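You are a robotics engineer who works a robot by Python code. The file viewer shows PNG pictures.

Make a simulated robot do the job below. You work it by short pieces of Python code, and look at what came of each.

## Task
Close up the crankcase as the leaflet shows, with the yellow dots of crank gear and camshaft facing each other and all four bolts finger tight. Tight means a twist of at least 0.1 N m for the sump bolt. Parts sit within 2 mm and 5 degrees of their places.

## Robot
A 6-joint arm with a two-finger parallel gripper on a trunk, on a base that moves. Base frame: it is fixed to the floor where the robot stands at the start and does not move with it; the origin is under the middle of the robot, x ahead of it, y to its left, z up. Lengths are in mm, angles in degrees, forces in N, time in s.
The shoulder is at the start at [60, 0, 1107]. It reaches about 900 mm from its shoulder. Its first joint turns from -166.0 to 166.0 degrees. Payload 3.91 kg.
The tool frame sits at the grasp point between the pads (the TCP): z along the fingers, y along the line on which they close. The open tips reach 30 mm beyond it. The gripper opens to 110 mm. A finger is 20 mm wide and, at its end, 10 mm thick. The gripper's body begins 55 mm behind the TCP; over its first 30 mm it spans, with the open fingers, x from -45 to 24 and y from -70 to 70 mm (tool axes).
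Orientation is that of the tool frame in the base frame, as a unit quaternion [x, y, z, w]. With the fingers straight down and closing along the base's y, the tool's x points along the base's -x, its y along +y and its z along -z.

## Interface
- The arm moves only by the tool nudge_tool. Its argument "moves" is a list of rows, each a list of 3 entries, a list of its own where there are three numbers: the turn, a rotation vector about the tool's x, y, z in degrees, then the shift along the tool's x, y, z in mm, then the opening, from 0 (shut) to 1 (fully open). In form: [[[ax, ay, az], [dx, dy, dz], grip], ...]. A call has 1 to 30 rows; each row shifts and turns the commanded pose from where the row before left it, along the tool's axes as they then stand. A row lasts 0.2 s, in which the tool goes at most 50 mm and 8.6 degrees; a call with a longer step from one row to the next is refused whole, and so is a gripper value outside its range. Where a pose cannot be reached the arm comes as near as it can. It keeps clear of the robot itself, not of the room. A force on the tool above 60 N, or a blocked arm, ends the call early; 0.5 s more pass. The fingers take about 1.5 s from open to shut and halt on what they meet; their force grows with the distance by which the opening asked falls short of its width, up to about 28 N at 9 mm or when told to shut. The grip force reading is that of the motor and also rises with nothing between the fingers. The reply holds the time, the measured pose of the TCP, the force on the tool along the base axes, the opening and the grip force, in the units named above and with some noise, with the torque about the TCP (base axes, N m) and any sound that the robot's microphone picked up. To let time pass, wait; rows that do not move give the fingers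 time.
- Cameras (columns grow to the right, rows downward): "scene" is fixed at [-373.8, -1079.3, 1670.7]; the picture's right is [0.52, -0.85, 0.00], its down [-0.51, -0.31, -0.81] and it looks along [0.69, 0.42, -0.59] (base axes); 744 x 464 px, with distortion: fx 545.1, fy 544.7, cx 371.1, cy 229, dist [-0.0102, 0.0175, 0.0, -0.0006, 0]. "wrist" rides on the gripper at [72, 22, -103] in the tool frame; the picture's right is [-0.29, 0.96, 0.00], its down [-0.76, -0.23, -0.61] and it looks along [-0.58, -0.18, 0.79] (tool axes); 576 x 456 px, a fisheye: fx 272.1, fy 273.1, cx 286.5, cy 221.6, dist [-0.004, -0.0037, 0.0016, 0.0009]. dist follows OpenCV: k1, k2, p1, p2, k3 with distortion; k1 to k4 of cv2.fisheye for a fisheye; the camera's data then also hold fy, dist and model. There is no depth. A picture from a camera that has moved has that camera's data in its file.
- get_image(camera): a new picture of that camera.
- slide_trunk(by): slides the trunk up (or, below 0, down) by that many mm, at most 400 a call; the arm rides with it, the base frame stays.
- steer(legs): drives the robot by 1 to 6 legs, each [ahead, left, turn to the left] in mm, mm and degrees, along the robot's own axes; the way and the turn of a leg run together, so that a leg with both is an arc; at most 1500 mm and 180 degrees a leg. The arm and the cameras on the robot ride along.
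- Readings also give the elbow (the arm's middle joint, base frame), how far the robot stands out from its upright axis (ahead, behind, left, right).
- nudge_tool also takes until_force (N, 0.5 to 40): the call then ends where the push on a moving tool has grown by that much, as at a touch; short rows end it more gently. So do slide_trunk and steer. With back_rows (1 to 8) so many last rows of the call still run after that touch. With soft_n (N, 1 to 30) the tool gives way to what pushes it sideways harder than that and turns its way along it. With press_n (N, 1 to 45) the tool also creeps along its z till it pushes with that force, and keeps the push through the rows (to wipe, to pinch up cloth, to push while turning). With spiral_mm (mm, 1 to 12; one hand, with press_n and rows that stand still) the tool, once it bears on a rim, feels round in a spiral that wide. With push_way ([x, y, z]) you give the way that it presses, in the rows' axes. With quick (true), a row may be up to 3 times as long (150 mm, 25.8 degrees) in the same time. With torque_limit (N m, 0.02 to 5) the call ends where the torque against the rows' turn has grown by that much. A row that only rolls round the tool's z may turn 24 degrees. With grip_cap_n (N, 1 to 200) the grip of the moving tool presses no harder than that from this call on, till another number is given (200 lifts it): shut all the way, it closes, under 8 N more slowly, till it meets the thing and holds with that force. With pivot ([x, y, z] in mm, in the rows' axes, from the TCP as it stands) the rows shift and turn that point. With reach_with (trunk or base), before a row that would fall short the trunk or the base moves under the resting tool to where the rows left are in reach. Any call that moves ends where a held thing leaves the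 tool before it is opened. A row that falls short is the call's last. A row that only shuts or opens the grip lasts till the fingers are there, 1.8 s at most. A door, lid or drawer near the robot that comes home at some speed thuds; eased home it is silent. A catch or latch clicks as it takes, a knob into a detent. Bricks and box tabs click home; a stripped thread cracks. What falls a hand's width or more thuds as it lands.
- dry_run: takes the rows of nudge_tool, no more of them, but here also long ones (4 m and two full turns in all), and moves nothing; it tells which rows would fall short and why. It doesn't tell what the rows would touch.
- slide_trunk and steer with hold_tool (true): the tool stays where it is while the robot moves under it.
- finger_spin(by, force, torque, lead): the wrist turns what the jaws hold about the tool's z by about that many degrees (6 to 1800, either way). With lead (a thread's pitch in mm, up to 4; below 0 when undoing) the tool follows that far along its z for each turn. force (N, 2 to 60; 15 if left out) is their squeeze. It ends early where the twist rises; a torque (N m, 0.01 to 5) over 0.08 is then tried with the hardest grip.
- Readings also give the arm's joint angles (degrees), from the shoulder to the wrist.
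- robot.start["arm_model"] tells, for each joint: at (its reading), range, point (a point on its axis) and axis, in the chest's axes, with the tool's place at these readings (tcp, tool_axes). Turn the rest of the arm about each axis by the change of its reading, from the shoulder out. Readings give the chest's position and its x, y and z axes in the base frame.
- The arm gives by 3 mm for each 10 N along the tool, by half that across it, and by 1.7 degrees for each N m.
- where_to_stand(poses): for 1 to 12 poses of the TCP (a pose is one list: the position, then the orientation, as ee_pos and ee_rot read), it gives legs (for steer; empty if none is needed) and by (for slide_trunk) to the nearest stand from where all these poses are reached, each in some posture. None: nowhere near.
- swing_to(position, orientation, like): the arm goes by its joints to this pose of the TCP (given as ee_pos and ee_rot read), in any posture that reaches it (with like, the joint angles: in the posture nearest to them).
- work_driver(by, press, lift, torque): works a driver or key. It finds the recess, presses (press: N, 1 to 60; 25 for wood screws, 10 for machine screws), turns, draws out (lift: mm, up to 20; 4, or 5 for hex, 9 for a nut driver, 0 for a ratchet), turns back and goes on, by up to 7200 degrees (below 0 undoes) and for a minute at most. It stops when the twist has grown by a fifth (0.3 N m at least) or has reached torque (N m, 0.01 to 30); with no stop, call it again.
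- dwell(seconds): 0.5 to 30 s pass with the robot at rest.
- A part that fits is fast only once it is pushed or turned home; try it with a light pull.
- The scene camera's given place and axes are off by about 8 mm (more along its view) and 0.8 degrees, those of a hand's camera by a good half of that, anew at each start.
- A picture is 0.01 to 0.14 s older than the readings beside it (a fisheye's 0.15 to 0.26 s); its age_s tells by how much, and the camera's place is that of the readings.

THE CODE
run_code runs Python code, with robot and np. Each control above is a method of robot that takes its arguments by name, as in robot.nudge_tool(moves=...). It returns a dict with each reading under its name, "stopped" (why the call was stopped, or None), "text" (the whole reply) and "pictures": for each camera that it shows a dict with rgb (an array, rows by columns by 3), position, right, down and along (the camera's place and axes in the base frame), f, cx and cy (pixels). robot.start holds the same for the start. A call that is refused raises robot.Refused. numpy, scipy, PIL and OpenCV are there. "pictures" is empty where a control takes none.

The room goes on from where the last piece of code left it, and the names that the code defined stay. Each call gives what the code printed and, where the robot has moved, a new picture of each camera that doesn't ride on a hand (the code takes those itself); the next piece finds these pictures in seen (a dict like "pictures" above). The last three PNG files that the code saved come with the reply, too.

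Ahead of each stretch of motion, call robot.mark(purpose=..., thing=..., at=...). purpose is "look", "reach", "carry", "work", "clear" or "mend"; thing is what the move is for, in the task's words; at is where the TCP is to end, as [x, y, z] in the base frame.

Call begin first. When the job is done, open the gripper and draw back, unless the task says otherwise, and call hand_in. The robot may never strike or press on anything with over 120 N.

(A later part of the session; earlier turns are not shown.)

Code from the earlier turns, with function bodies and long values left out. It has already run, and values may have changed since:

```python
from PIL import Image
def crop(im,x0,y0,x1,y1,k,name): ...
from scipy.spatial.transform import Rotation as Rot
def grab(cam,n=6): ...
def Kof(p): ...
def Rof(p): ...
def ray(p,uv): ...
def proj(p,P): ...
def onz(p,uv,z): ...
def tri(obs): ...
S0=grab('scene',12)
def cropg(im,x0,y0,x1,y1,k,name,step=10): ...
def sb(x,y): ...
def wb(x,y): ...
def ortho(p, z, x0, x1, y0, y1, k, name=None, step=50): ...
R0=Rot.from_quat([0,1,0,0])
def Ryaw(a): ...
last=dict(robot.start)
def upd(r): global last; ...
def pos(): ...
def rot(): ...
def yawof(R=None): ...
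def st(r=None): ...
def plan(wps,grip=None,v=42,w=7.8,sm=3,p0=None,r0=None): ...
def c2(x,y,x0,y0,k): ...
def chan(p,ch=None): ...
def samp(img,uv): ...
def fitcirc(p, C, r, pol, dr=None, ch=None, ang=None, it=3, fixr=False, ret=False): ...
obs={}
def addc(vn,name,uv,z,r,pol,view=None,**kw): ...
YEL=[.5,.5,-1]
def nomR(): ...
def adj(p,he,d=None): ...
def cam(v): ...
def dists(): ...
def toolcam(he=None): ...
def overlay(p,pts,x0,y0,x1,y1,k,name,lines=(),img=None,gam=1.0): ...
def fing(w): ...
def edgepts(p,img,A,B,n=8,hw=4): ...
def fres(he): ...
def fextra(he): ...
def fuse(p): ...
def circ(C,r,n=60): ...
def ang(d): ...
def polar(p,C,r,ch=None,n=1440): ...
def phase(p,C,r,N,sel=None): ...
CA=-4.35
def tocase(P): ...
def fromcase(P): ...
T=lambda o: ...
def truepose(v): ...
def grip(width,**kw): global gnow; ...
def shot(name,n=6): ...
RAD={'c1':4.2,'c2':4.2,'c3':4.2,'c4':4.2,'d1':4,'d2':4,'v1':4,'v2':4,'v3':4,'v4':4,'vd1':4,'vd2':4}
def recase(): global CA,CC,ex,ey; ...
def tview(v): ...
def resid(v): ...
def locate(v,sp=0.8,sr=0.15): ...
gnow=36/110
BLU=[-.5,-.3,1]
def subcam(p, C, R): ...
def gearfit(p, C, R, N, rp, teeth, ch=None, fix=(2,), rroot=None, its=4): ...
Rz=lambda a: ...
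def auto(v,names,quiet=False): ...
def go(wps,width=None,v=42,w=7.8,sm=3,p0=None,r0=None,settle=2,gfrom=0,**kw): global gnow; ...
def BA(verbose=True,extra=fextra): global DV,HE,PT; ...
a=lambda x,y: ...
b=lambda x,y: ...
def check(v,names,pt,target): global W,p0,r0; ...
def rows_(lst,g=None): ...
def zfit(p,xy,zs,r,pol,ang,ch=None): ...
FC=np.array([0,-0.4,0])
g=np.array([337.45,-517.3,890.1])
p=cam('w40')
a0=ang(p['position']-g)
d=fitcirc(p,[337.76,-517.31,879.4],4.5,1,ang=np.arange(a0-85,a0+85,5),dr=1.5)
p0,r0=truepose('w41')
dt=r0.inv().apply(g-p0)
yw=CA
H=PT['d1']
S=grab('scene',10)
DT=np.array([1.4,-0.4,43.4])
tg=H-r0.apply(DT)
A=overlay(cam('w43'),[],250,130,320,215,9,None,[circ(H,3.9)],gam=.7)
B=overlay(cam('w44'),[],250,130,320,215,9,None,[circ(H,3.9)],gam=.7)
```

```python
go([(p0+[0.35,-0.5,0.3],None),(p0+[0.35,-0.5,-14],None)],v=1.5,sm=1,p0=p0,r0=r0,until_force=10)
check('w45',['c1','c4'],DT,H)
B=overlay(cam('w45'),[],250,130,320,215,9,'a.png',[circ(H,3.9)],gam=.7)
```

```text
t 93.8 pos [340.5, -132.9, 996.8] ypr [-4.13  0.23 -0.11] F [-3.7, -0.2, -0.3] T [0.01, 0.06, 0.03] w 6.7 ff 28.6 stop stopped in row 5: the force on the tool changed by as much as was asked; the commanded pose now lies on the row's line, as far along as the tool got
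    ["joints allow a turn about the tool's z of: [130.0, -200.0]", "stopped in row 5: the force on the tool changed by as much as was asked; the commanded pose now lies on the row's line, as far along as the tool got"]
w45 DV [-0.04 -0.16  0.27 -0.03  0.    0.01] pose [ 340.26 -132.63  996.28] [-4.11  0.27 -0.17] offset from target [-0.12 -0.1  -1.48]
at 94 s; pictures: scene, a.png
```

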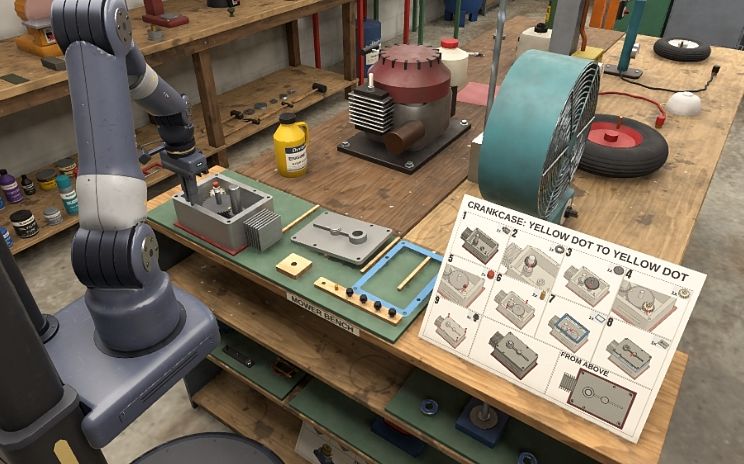

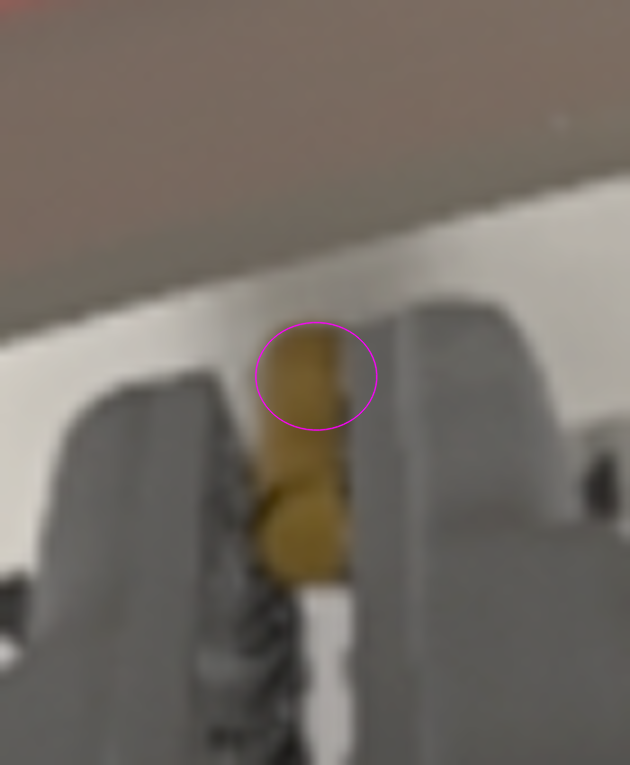

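```python
robot.mark(purpose='work',thing='first dowel',at=(p0-[0,0,8]).tolist())
r=upd(robot.nudge_tool(moves=rows_([[0.75,0,0]]+[[0,0,0]]*7),press_n=22)); st()
check('w46',['c1','c4'],DT,H)
B=overlay(cam('w46'),[],250,130,320,215,9,'a.png',[circ(H,3.9)],gam=.7)
```

```text
t 95.6 pos [340.3, -132.0, 988.0] ypr [-4.13  0.   -0.11] F [-3.2, -3.7, 19.7] T [0.0, 0.21, 0.02] w 6.7 ff 28.1 stop None
    ['mean force: [-3.53, -2.07, 17.11]', "joints allow a turn about the tool's z of: [130.0, -200.0]"]
w46 DV [ 0.58 -0.32 -0.42  0.02 -0.01  0.  ] pose [ 340.14 -132.85  986.77] [-4.12  0.05 -0.07] offset from target [ -0.08  -0.25 -11.  ]
at 96 s; pictures: scene, a.png
```

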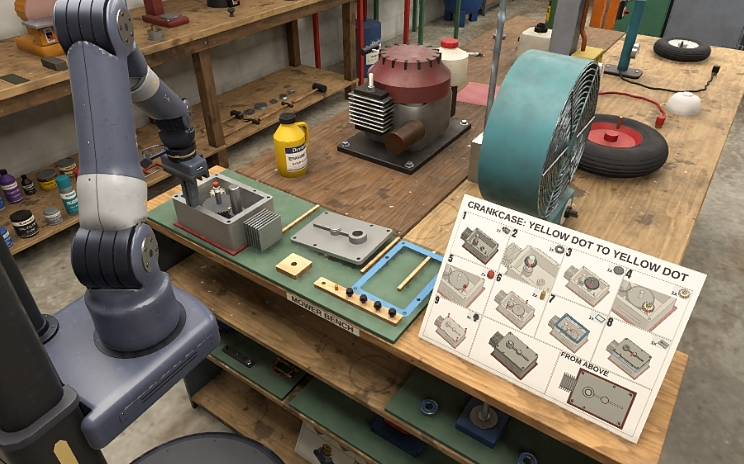

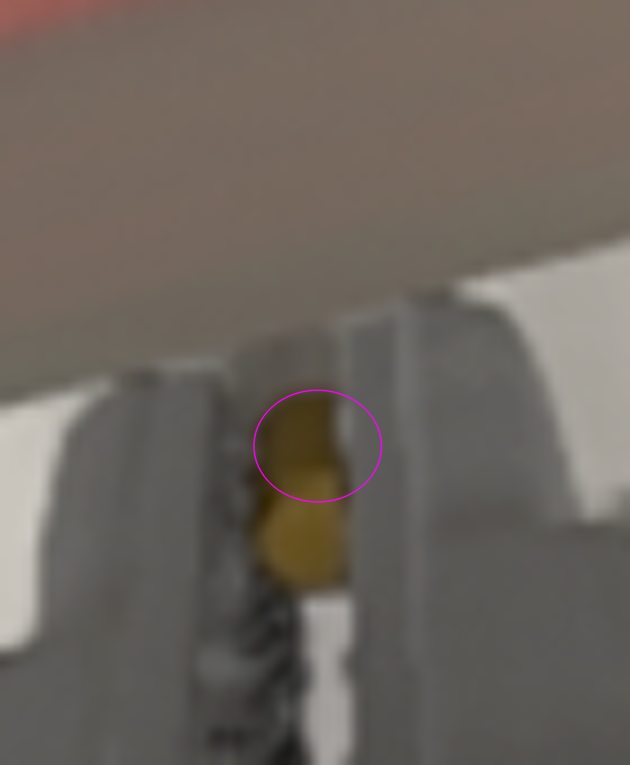

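```python
ims=[]
for v,n in(('w25','d1'),('w31','d1'),('w2','d2'),('w17','d1')):
    p=cam(v); q=proj(p,PT[n]).round().astype(int); Hh=PT[n]
    x0=max(q[0]-10,0);y0=max(q[1]-10,0)
    ims.append(np.vstack([overlay(p,[],x0,y0,x0+21,y0+21,16,None,[]),overlay(p,[],x0,y0,x0+21,y0+21,16,None,[circ(Hh,3.9),circ(Hh-[0,0,10],3.5)])]))
Image.fromarray(np.hstack(ims)).save('a.png')
```

```text
at 96 s; pictures: a.png
```

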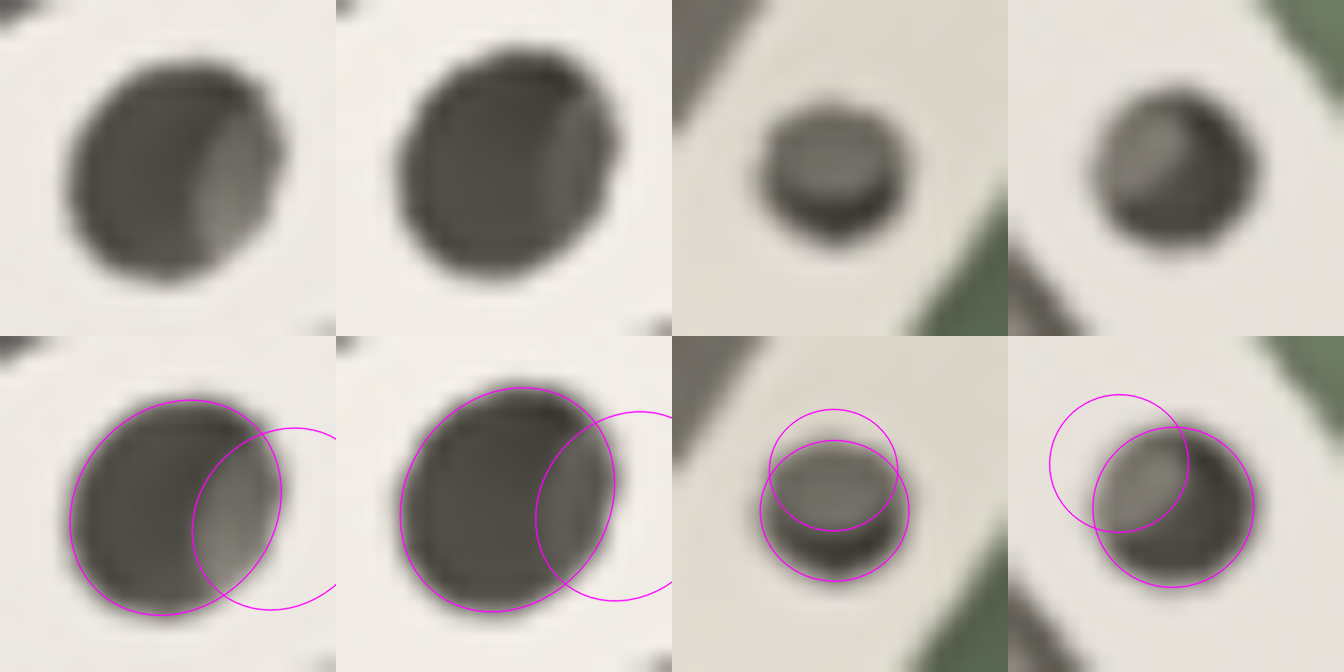

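```python
r=upd(robot.nudge_tool(moves=rows_([[0.2,0,-4],[0,0,-4],[0,0,-3.3]]+[[0,0,0]]*3))); st()
check('w47',['c1','c4'],DT,H)
```

```text
t 96.9 pos [339.9, -133.0, 991.3] ypr [-4.13  0.13 -0.34] F [-2.4, -0.5, -0.8] T [-0.05, 0.06, 0.0] w 6.7 ff 27.6 stop None
    ['mean force: [-1.48, -0.9, -0.48]', "joints allow a turn about the tool's z of: [130.0, -200.0]"]
w47 DV [ 0.03  0.31 -0.62  0.04 -0.    0.02] pose [ 340.26 -132.38  990.34] [-4.13  0.19 -0.27] offset from target [-0.06  0.07 -7.42]
at 97 s; pictures: scene
```

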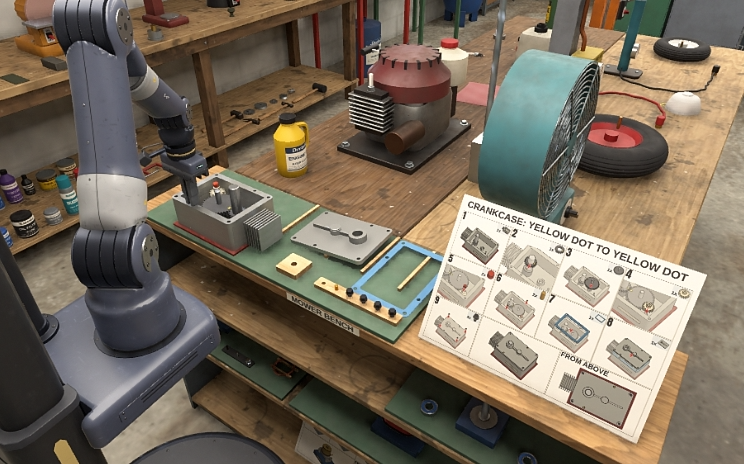

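```python
go([(p0+[-0.1,-0.1,-9],None)],v=1.5,sm=1,p0=p0,r0=r0,until_force=12)
check('w48',['c1','c4'],DT,H)
```

```text
t 99.0 pos [340.8, -132.1, 987.3] ypr [-4.24  0.01 -0.34] F [-1.5, -2.3, 0.4] T [-0.08, 0.02, -0.03] w 6.7 ff 28.7 stop stopped in row 8: the force on the tool changed by as much as was asked; the commanded pose now lies on the row's line, as far along as the tool got
    ["joints allow a turn about the tool's z of: [130.0, -200.0]", "stopped in row 8: the force on the tool changed by as much as was asked; the commanded pose now lies on the row's line, as far along as the tool got"]
w48 DV [-0.42  0.05  0.59 -0.06  0.01  0.03] pose [ 340.22 -132.3   986.75] [-4.15  0.06 -0.35] offset from target [  0.     0.09 -11.01]
at 99 s; pictures: scene
```

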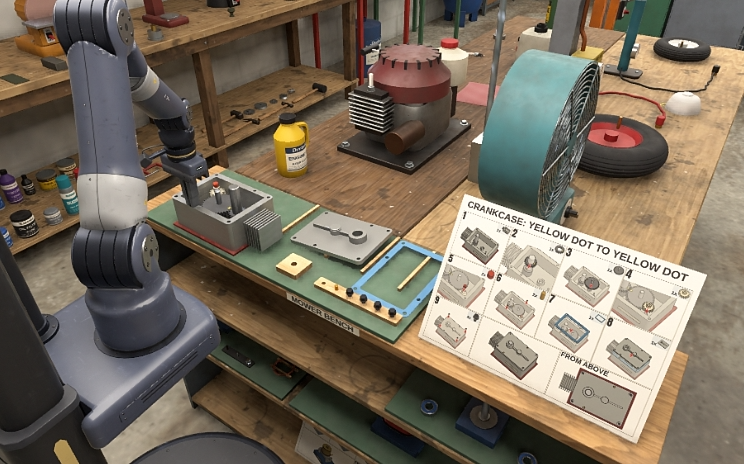

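```python
robot.mark(purpose='clear',thing='first dowel',at=(p0+[0,0,50]).tolist())
grip(20); W=shot('w49')
A=overlay(cam('w49'),[],250,140,320,220,9,None,[],gam=.8)
g=np.array([335.55,-553.6,890.1]); yw=-3
tg=g+[0,0,22.6]-Ryaw(yw).apply(FC)
robot.mark(purpose='reach',thing='second dowel',at=tg.tolist())
go([(p0+[0,0,60],None),(p0+[0,-200,55],None),(tg+[0,25,85],yw),(tg+[0,0,18],yw)],20,p0=p0,r0=r0)
check('w50',['k1','k4','v1','blk'],FC,g)
p=cam('w50'); a0=ang(p['position']-g); d=fitcirc(p,[335.68,-553.19,879.4],4.5,1,ang=np.arange(a0-85,a0+85,5),dr=1.5); print(d)
B=overlay(p,[],250,140,320,220,9,None,[circ(g,3.2)])
Image.fromarray(np.hstack([A,B])).save('a.png')
```

```text
t 99.5 pos [341.9, -132.0, 985.1] ypr [-4.24  0.01 -0.34] F [0.1, -1.8, 2.2] T [-0.02, 0.01, 0.0] w 19.5 ff 0.1 stop None
    ['mean force: [-0.47, -1.32, 1.49]', "joints allow a turn about the tool's z of: [130.0, -200.0]"]
t 103.6 pos [336.2, -552.5, 929.8] ypr [-3.21 -0.24  0.22] F [-0.3, 0.6, -1.0] T [0.02, -0.02, 0.0] w 19.6 ff 0.0 stop None
    ['mean force: [0.27, 0.25, -0.21]', "joints allow a turn about the tool's z of: [200.0, -140.0]"]
w50 k1 [-0.41  1.22  0.  ] r 3.42 e 0.69 REJECTED
w50 DV [-0.17 -0.35 -0.02  0.01  0.01  0.01] pose [ 335.62 -552.78  928.57] [-3.24 -0.18  0.33] offset from target [ 0.04  0.43 38.47]
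(array([ 335.87, -553.22,  879.4 ]), np.float64(4.755246815982803), np.float64(0.10807472649241565))
at 104 s; pictures: scene, a.png
```

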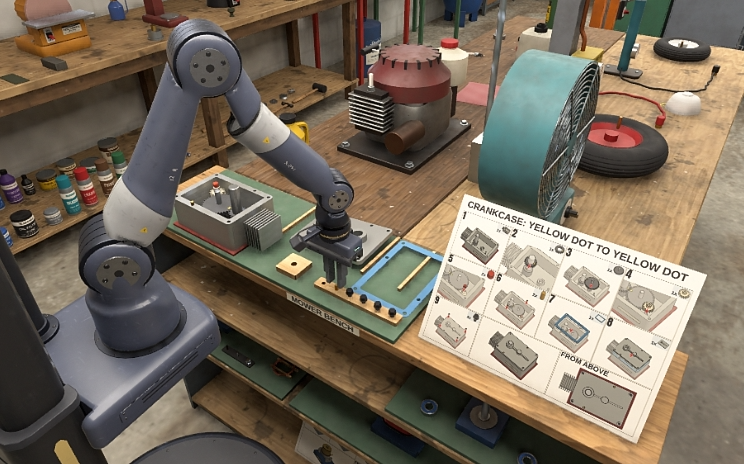

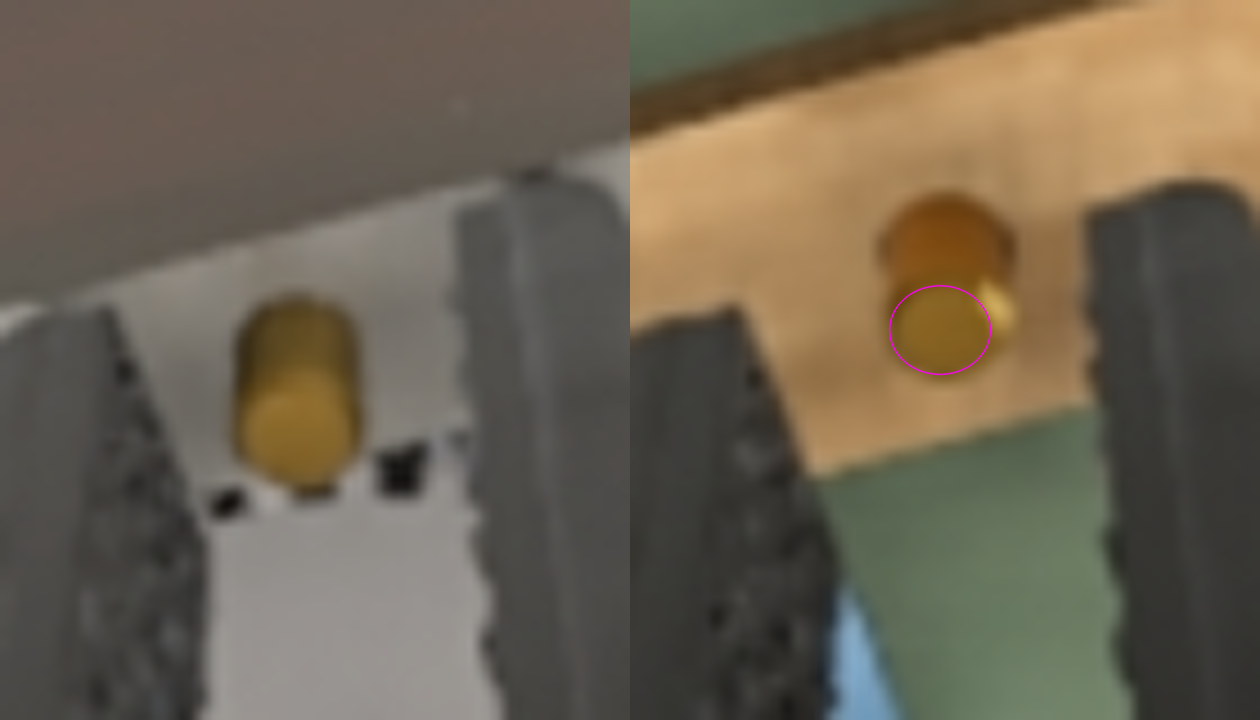

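```python
g=np.array([335.65,-553.25,890.1]); tg=g+[0,0,22.8]-Ryaw(yw).apply(FC)
go([(tg+[0,0,9],yw),(tg,yw)],20,v=10,sm=2,p0=p0,r0=r0,settle=0)
grip(0)
check('w51',['k4','v1','blk'],FC,g); dt=r0.inv().apply(g-p0); print(dt)
if 6<last['gripper_width']<7.6:
    DT=np.array([dt[0],-0.4,dt[2]+20.4]); yw=CA; H=PT['d2']
    tg=H-Ryaw(yw).apply(DT)
    robot.mark(purpose='carry',thing='second dowel',at=(tg-[0,0,11]).tolist())
    go([(p0+[0,0,70],None),(p0+[70,130,135],None),(tg+[0,-25,55],yw),(tg+[0,0,14],yw)],p0=p0,r0=r0)
    check('w52',['c1','c2','c4','c3','v2','v1'],DT,H)
    A=overlay(cam('w52'),[],250,130,320,215,9,None,[circ(H,3.9),circ(p0+r0.apply(DT-[0,0,.5]),3.75),circ(p0+r0.apply(DT-[0,0,19.9]),3.75)]);
    B=overlay(cam('w52'),[],250,130,320,215,9,None,[]); Image.fromarray(np.hstack([A,B])).save('a.png')
    for v in('w42','w52'):
        p=tview(v); print(v,fitcirc(p,[DT[0],-.4,42.9],3.75,-1,ch=YEL,ang=np.arange(-70,45,5),dr=1.6,fixr=True),fitcirc(p,[DT[0],-.4,23.5],3.75,-1,ch=YEL,ang=np.arange(165,280,5),dr=1.6,fixr=True))
cropg(W['rgb'],0,0,576,456,2.4,'b.png',20)
```

```text
t 104.8 pos [335.2, -553.9, 912.8] ypr [-2.75  0.11  0.12] F [0.4, 0.3, 0.0] T [0.02, -0.03, 0.01] w 19.6 ff 0.0 stop None
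    ["joints allow a turn about the tool's z of: [200.0, -140.0]"]
t 105.6 pos [336.0, -552.3, 912.2] ypr [-2.75  0.11  0.  ] F [0.3, -1.5, 0.5] T [-0.03, 0.04, -0.01] w 6.7 ff 27.5 stop None
    ['mean force: [0.08, -0.73, 0.09]', "joints allow a turn about the tool's z of: [200.0, -140.0]"]
w51 DV [ 0.15  0.84  0.13  0.02  0.01 -0.04] pose [ 336.52 -552.15  912.5 ] [-2.78  0.22  0.01] offset from target [ 0.85  0.7  22.4 ]
[ 0.73 -1.14 22.41]
t 109.7 pos [466.3, -216.7, 1011.0] ypr [-4.36  0.01 -0.23] F [0.2, -0.1, -0.2] T [0.0, -0.02, -0.02] w 6.7 ff 28.2 stop None
    ['mean force: [-0.04, 0.07, -0.17]', "joints allow a turn about the tool's z of: [150.0, -190.0]"]
w52 c1 [-1.26 -0.88  0.  ] r 4.72 e 0.73 REJECTED
w52 v1 [-3.41  1.6   0.  ] r 8.58 e 0.29 REJECTED
w52 DV [ 0.74  1.67 -0.33 -0.04 -0.03  0.09] pose [ 466.56 -215.17 1010.55] [-4.28 -0.04 -0.33] offset from target [-0.59  1.81 13.42]
w42 (array([ 1.18,  0.05, 42.9 ]), 3.75, np.float64(0.11696639393816319)) (array([ 0.7 , -0.36, 23.5 ]), 3.75, np.float64(0.2321872751402132))
w52 (array([ 0.79, -0.39, 42.9 ]), 3.75, np.float64(0.08954052974020735)) (array([ 0.28, -0.35, 23.5 ]), 3.75, np.float64(0.35849498036887983))
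at 110 s; pictures: scene, a.png, b.png
```

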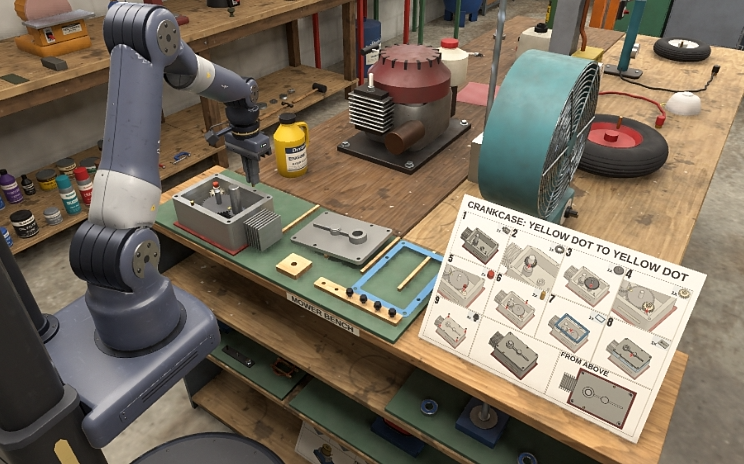

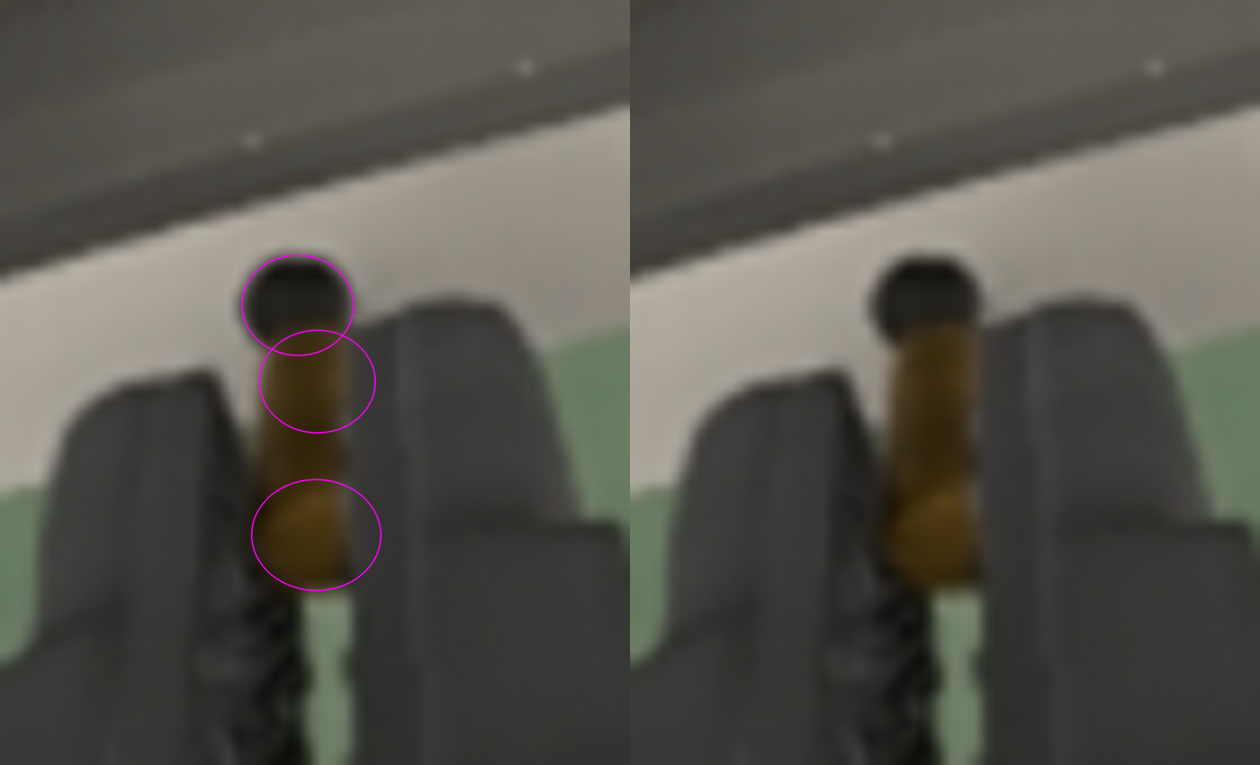

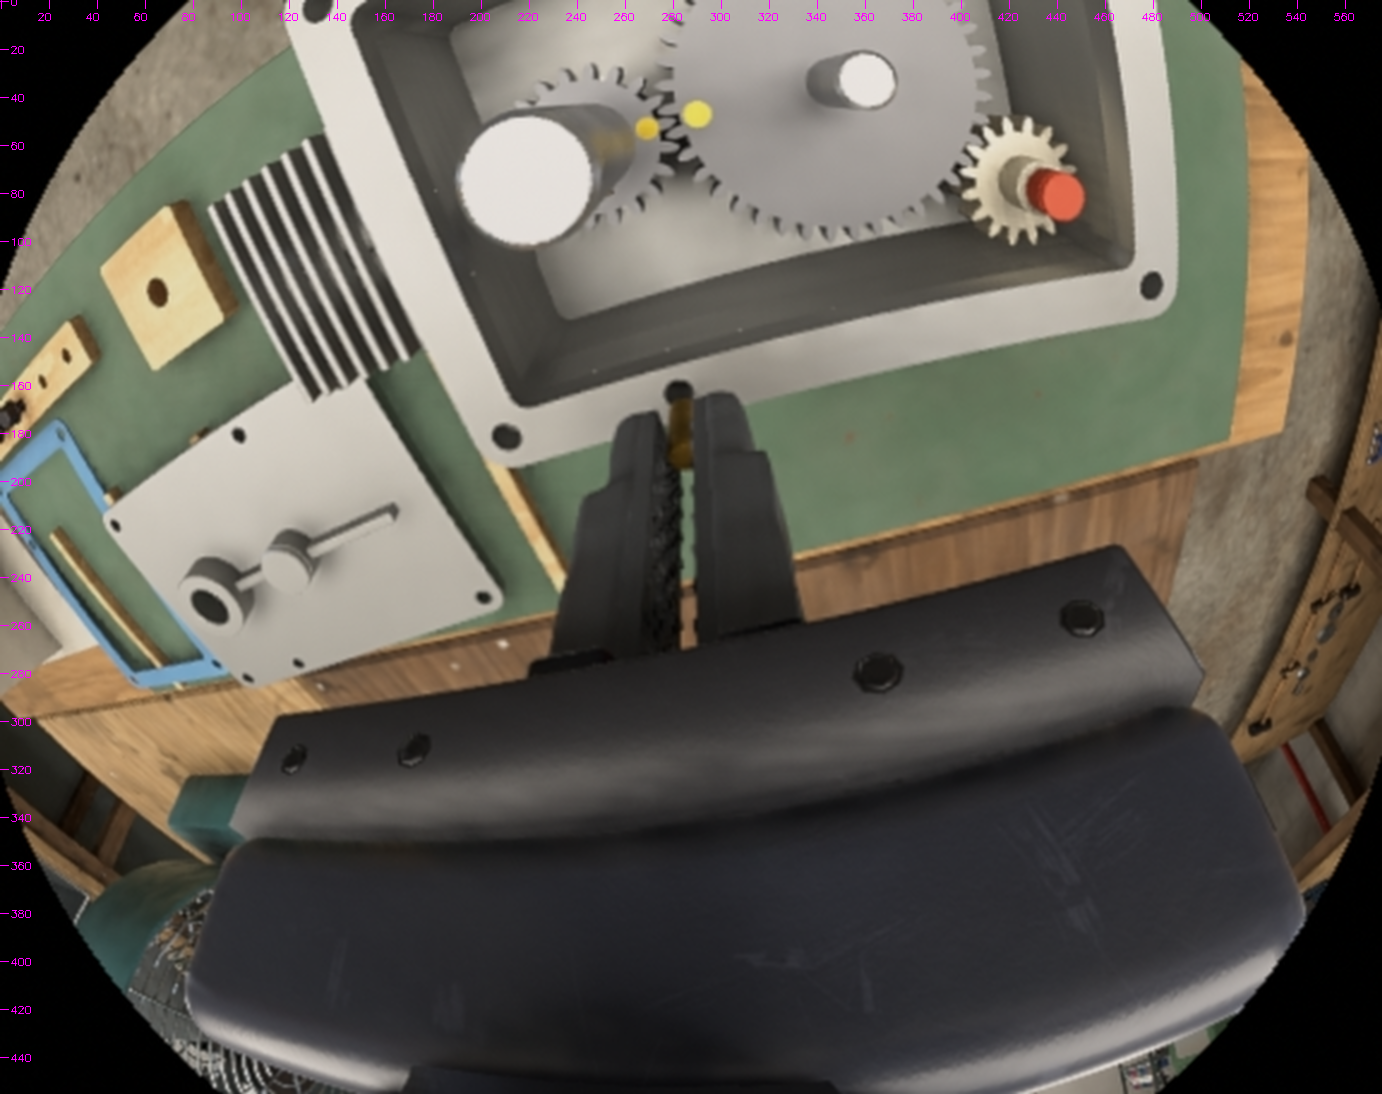

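```python
obs.pop(('w52','c4'),None)
DT=np.array([1.05,-0.4,42.9])
tg=H-r0.apply(DT)
go([(tg+[0,0,7],None),(tg+[0,0,3],None)],v=6,sm=2,p0=p0,r0=r0)
check('w53',['c2','c3','v2','vd1'],DT,H)
tg=H-r0.apply(DT)
go([(tg+[0,0,1.2],None),(tg+[0,0,-16],None)],v=2,sm=1,p0=p0,r0=r0,until_force=12)
check('w54',['c2','c3','v2','vd1'],DT,H)
A=overlay(cam('w53'),[],250,130,320,215,9,None,[circ(H,3.9)],gam=.7);B=overlay(cam('w54'),[],250,130,320,215,9,None,[circ(H,3.9)],gam=.7)
Image.fromarray(np.hstack([A,B])).save('a.png')
```

```text
t 110.8 pos [467.3, -219.1, 1000.9] ypr [-4.24 -0.21 -0.47] F [0.1, -0.3, 0.2] T [-0.02, -0.04, -0.01] w 6.7 ff 28.4 stop None
    ['mean force: [0.05, 0.15, 0.21]', "joints allow a turn about the tool's z of: [150.0, -190.0]"]
w53 DV [-0.16  0.63  0.22  0.01  0.07 -0.08] pose [ 466.79 -218.82 1000.66] [-4.38  0.01 -0.41] offset from target [-0.71 -1.87  3.43]
t 113.8 pos [467.2, -217.5, 985.8] ypr [-4.36  0.23 -0.11] F [-0.6, 1.4, 1.8] T [0.04, 0.07, -0.01] w 6.7 ff 27.9 stop stopped in row 12: the force on the tool changed by as much as was asked; the commanded pose now lies on the row's line, as far along as the tool got
    ["joints allow a turn about the tool's z of: [150.0, -190.0]", "stopped in row 12: the force on the tool changed by as much as was asked; the commanded pose now lies on the row's line, as far along as the tool got"]
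w54 DV [-0.05  1.11  1.09 -0.15 -0.14 -0.01] pose [ 467.43 -216.9   986.87] [-4.34  0.06 -0.24] offset from target [ -0.1    0.16 -10.37]
at 114 s; pictures: scene, a.png
```

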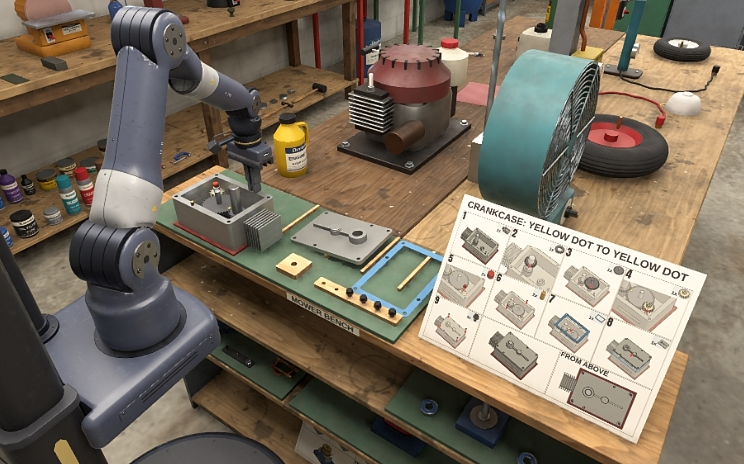

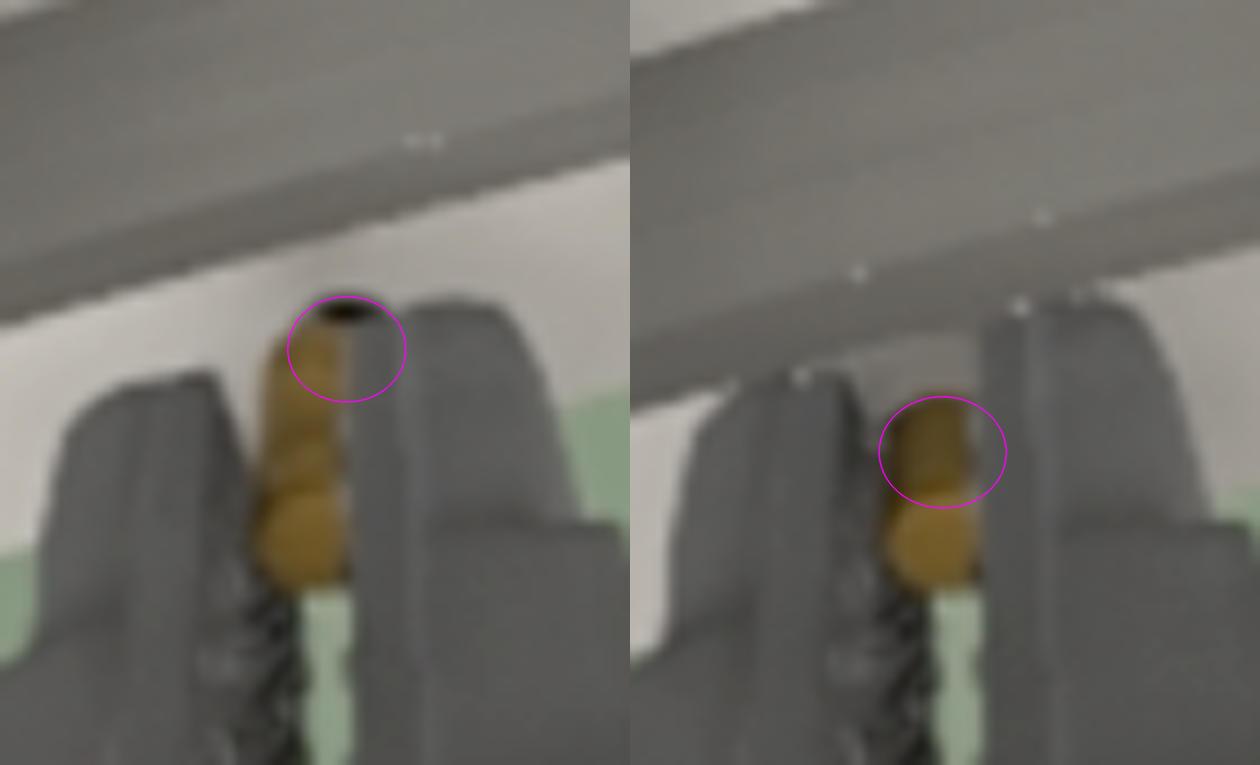

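```python
a=lambda x,y:c2(x,y,0,0,2.4)
addc('w1','k2',c2(678,969,40,85,7),880,4,1,view=cam('w1'),ch=BLU);addc('w1','k3',c2(433,1029,40,85,7),880,4,1,view=cam('w1'),ch=BLU)
addc('w52','k2',a(217,663),880,4,1,view=cam('w52'),ch=BLU);addc('w52','k3',a(134,680),880,4,1,view=cam('w52'),ch=BLU)
MOD={'1':[-65,95],'2':[65,95],'3':[65,-95],'4':[-65,-95],'d1':[-67,30],'d2':[67,-45]}
def rigid(M,Q):
    M=np.array(M,float);Q=np.array(Q,float); R,rs=Rot.align_vectors(Q-Q.mean(0),M-M.mean(0)); C=Q.mean(0)-R.apply(M.mean(0)); print('rigid',C,R.as_euler('ZYX',degrees=True),'res',np.round(np.linalg.norm(C+R.apply(M)-Q,axis=1),2)); return C,R
KM={'k1':'c4','k4':'c3','kd1':'d1','kd2':'d2','k2':'c1','k3':'c2'}
CM={n:np.r_[tocase(PT[n])[:2],0] for n in('c1','c2','c3','c4','d1','d2')}; print(CM)
ns=['k1','k4','kd1','kd2']; GKC,GKR=rigid([CM[KM[n]] for n in ns],[PT[n] for n in ns])
print(GKC+GKR.apply(CM['c1']),GKC+GKR.apply(CM['c2']))
print('leaflet corner',tri([(cam('w28'),a(381,540)),(cam('w39'),a(152,556)),(cam('w21'),a(122,487))]))
print('leaflet top',tri([(cam('w1'),a(65,680)),(S0,np.array([464.3,194]))]))
print('leaflet rear foot',tri([(cam('w1'),a(171,538)),(cam('w13'),a(190,670))]))
ortho(subcam(cam('w1'),GKC,GKR),0,-110,130,-130,150,4,'a.png',20);
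```

```text
w1 k2 [ 554.21 -599.13  880.  ] r 3.74 e 0.10 duv [0.   0.07]
w1 k3 [ 543.2  -727.96  880.  ] r 3.52 e 0.13 duv [ 0.07 -0.27]
w52 k2 [ 554.53 -599.04  880.  ] r 3.52 e 0.16 duv [-0.12  0.43]
w52 k3 [ 543.63 -728.75  880.  ] r 3.13 e 0.08 duv [ 0.12 -0.25]
{'c1': array([-64.8 ,  94.82,   0.  ]), 'c2': array([64.74, 94.82,  0.  ]), 'c3': array([ 64.77, -94.73,   0.  ]), 'c4': array([-64.72, -94.74,   0.  ]), 'd1': array([-66.77,  29.95,   0.  ]), 'd2': array([ 66.82, -44.96,   0.  ])}
rigid [ 454.57 -654.59  875.8 ] [-94.97   0.02   2.82] res [0.3  0.32 0.25 0.33]
[ 554.53 -598.25  880.49] [ 543.3  -727.3   880.44]
leaflet corner (array([ 319.44, -759.  ,  863.27]), [array([-0.1,  0.5]), array([ 0.1, -0.2]), array([-0.1, -0.3])])
leaflet top (array([ 469.46, -774.51, 1114.12]), [array([ 0.1, -2.9]), array([ 1.4, -2.9])])
leaflet rear foot (array([ 493.2 , -846.07,  865.45]), [array([-0.,  0.]), array([ 0., -0.])])
at 114 s; pictures: a.png
```

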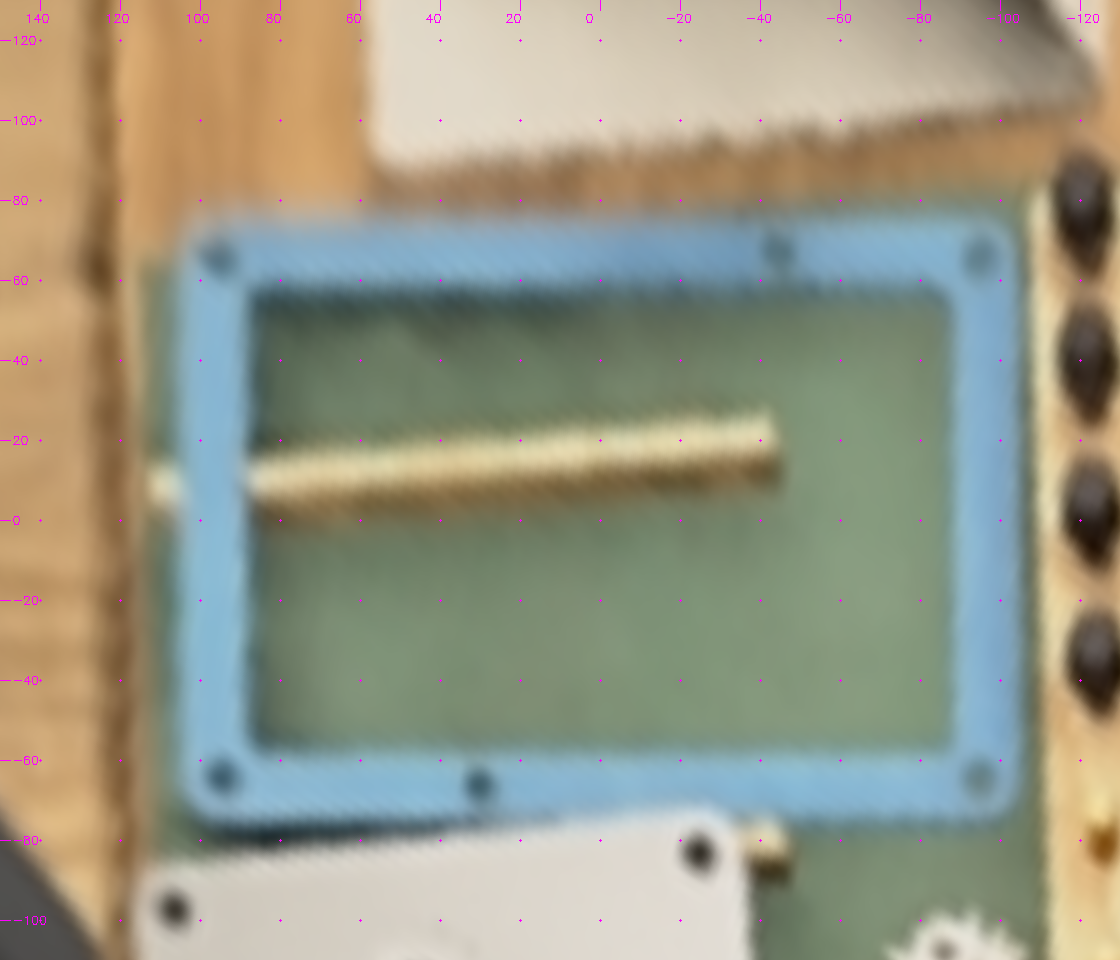

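```python
PT['k2']=GKC+GKR.apply(CM['c1']);PT['k3']=GKC+GKR.apply(CM['c2'])
def release(width,up=2.0):
    global gnow
    r=upd(robot.nudge_tool(moves=rows_([[0,0,-up]])+rows_([[0,0,0]],width/110))); gnow=width/110; st()
robot.mark(purpose='clear',thing='second dowel',at=(p0+[0,0,50]).tolist())
release(20,1.5); W=shot('w55')
A=overlay(cam('w55'),[],250,140,320,220,7,'b.png',[],gam=.8)
RG=GKR*R0; GP=GKC+GKR.apply([-10,97,0])
tg=GP-RG.apply(FC+[0,0,26])
robot.mark(purpose='reach',thing='gasket',at=tg.tolist())
go([(p0+[0,0,60],None),(p0+[25,-140,55],-25),(tg+[-8,30,95],RG),(tg-RG.apply([0,0,36]),RG)],30,p0=p0,r0=r0,gfrom=3)
check('w56',['k1','k2','k3','k4','kd1','kd2','v4'],FC+[0,0,26],GP)
cropg(W['rgb'],0,0,576,456,2.4,'a.png',20)
```

```text
t 114.4 pos [468.6, -217.6, 988.3] ypr [-4.36  0.24 -0.22] F [0.7, 0.3, 0.3] T [0.03, 0.03, 0.0] w 20.7 ff 0.1 stop None
    ["joints allow a turn about the tool's z of: [150.0, -190.0]"]
t 119.2 pos [551.7, -651.7, 943.2] ypr [-94.78  -2.6    0.05] F [-0.5, 0.0, 0.5] T [0.01, -0.02, 0.03] w 29.3 ff 0.1 stop None
    ['mean force: [-0.07, -0.02, 0.02]', "joints allow a turn about the tool's z of: [110.0, -230.0]"]
w56 DV [ 0.72  0.06 -0.89  0.08  0.11 -0.01] pose [ 551.6  -651.85  941.75] [-94.84  -2.47   0.18] offset from target [ 0.37  1.29 35.19]
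at 119 s; pictures: scene, b.png, a.png
```

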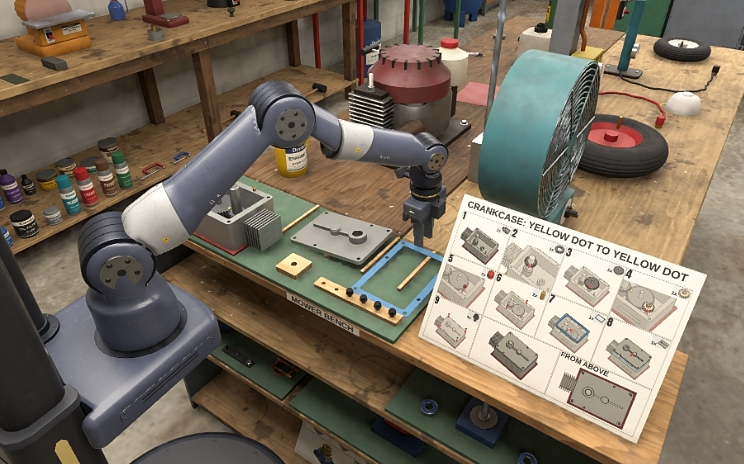

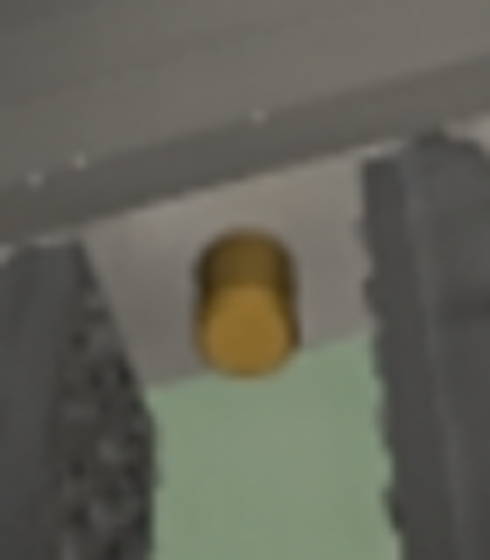

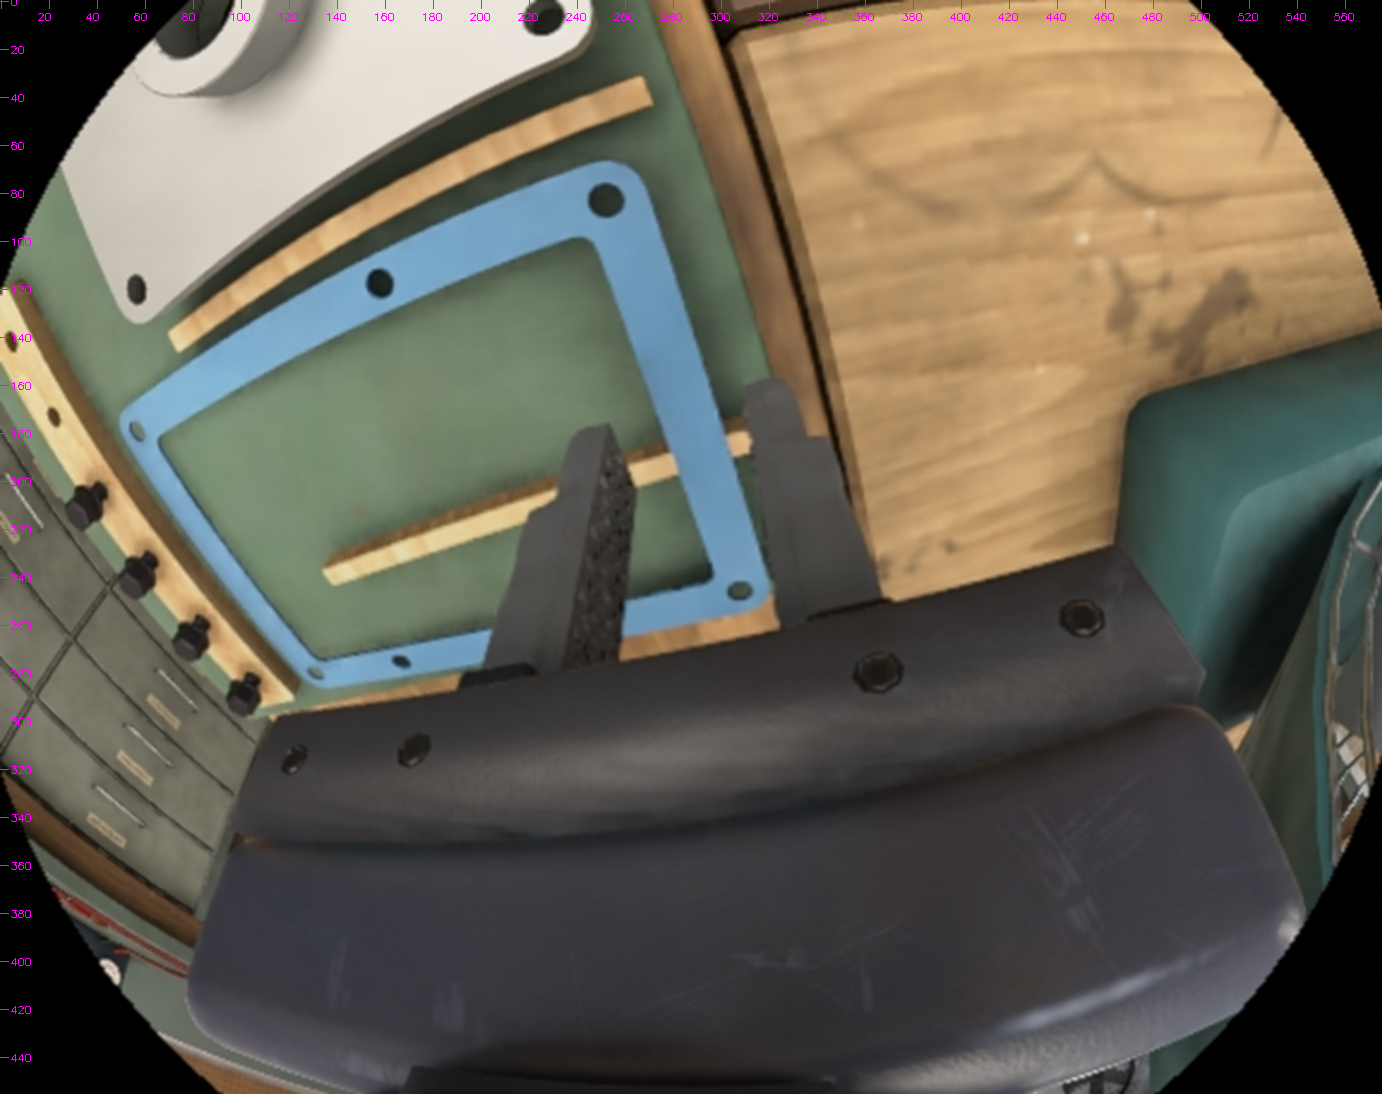

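```python
auto('w52',['v3','v4','vd1','k1'],True)
BA(False); recase()
CM={n:np.r_[tocase(PT[n])[:2],0] for n in('c1','c2','c3','c4','d1','d2')}
ns=list(KM); GKC,GKR=rigid([CM[KM[n]] for n in ns],[PT[n] for n in ns])
ortho(subcam(cam('w56'),GKC,GKR),-1,-80,40,50,130,9,'a.png',10);
for n in ns: print(n,fitcirc(subcam(cam('w56'),GKC,GKR),CM[KM[n]],4,1,ch=BLU,dr=2))
p0,r0=truepose('w56'); print(p0,yawof(r0))
```

```text
HE [-0.07 -0.56  3.68 -0.22  0.15 -0.02] sd [0.12 0.16 0.24 0.04 0.04 0.03] cost 282.5268070357155 dof 539
case [ 403.11 -167.97  954.28] -4.251719457087838
rigid [ 454.3  -654.48  876.18] [-95.02  -0.12   2.92] res [0.33 0.4  0.3  0.58 0.5  0.43]
k1 (array([-64.47, -94.58,   0.  ]), np.float64(4.186438949352117), np.float64(0.07453386431788625))
k4 (array([ 64.61, -94.43,   0.  ]), np.float64(4.015688127518167), np.float64(0.0616102793816388))
kd1 (array([-66.56,  29.85,   0.  ]), np.float64(4.052552990557431), np.float64(0.06960764351077878))
kd2 (array([ 66.41, -44.71,   0.  ]), np.float64(3.695979384060524), np.float64(0.11586111383483774))
k2 (array([-64.61,  94.54,   0.  ]), np.float64(4.276011638158598), np.float64(0.058304228617922726))
k3 (array([64.7 , 94.51,  0.  ]), np.float64(4.135181507661317), np.float64(0.0868293848299831))
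[ 550.84 -651.9   941.85] [-94.87  -2.61   0.07]
at 119 s; pictures: a.png
```

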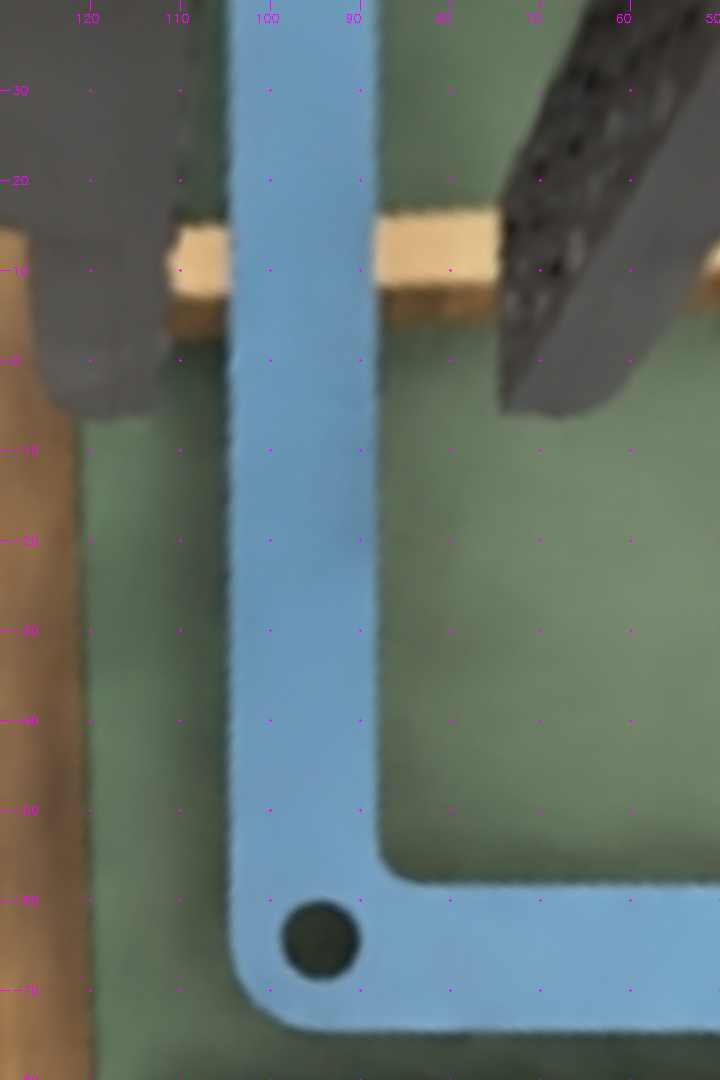

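```python
RG=GKR*R0; GP=GKC+GKR.apply([-7,96.6,0]); tg=GP-RG.apply(FC+[0,0,25.5])
go([(tg-RG.apply([0,0,18]),RG),(tg,RG)],30,v=13,sm=2,p0=p0,r0=r0)
check('w57',['k1','k2','kd1','v4'],FC+[0,0,25.5],GP)
d=p0+r0.apply(FC+[0,0,25.5])-GP
if ('w57','k2') in obs and ('w57','kd1') in obs and np.abs(d).max()<1.6:
    grip(0); W=shot('w58')
cropg(W['rgb'],0,0,576,456,2.4,'a.png',20)
```

```text
t 120.8 pos [550.9, -656.7, 907.4] ypr [-94.95  -3.07  -0.29] F [1.4, -0.2, -0.3] T [0.03, 0.02, 0.01] w 29.3 ff 0.0 stop None
    ['mean force: [-0.05, -0.34, -0.04]', "joints allow a turn about the tool's z of: [110.0, -230.0]"]
w57 DV [-0.87  1.52 -0.01 -0.01  0.04 -0.17] pose [ 549.53 -654.74  907.51] [-95.18  -3.01  -0.28] offset from target [-0.55  1.1   0.93]
t 121.6 pos [550.9, -656.2, 907.4] ypr [-95.12  -2.98  -0.38] F [0.0, 0.0, 0.2] T [0.01, -0.01, -0.03] w 14.9 ff 28.3 stop None
    ['mean force: [-0.21, 0.1, 0.13]', "joints allow a turn about the tool's z of: [110.0, -230.0]"]
at 122 s; pictures: scene, a.png
```

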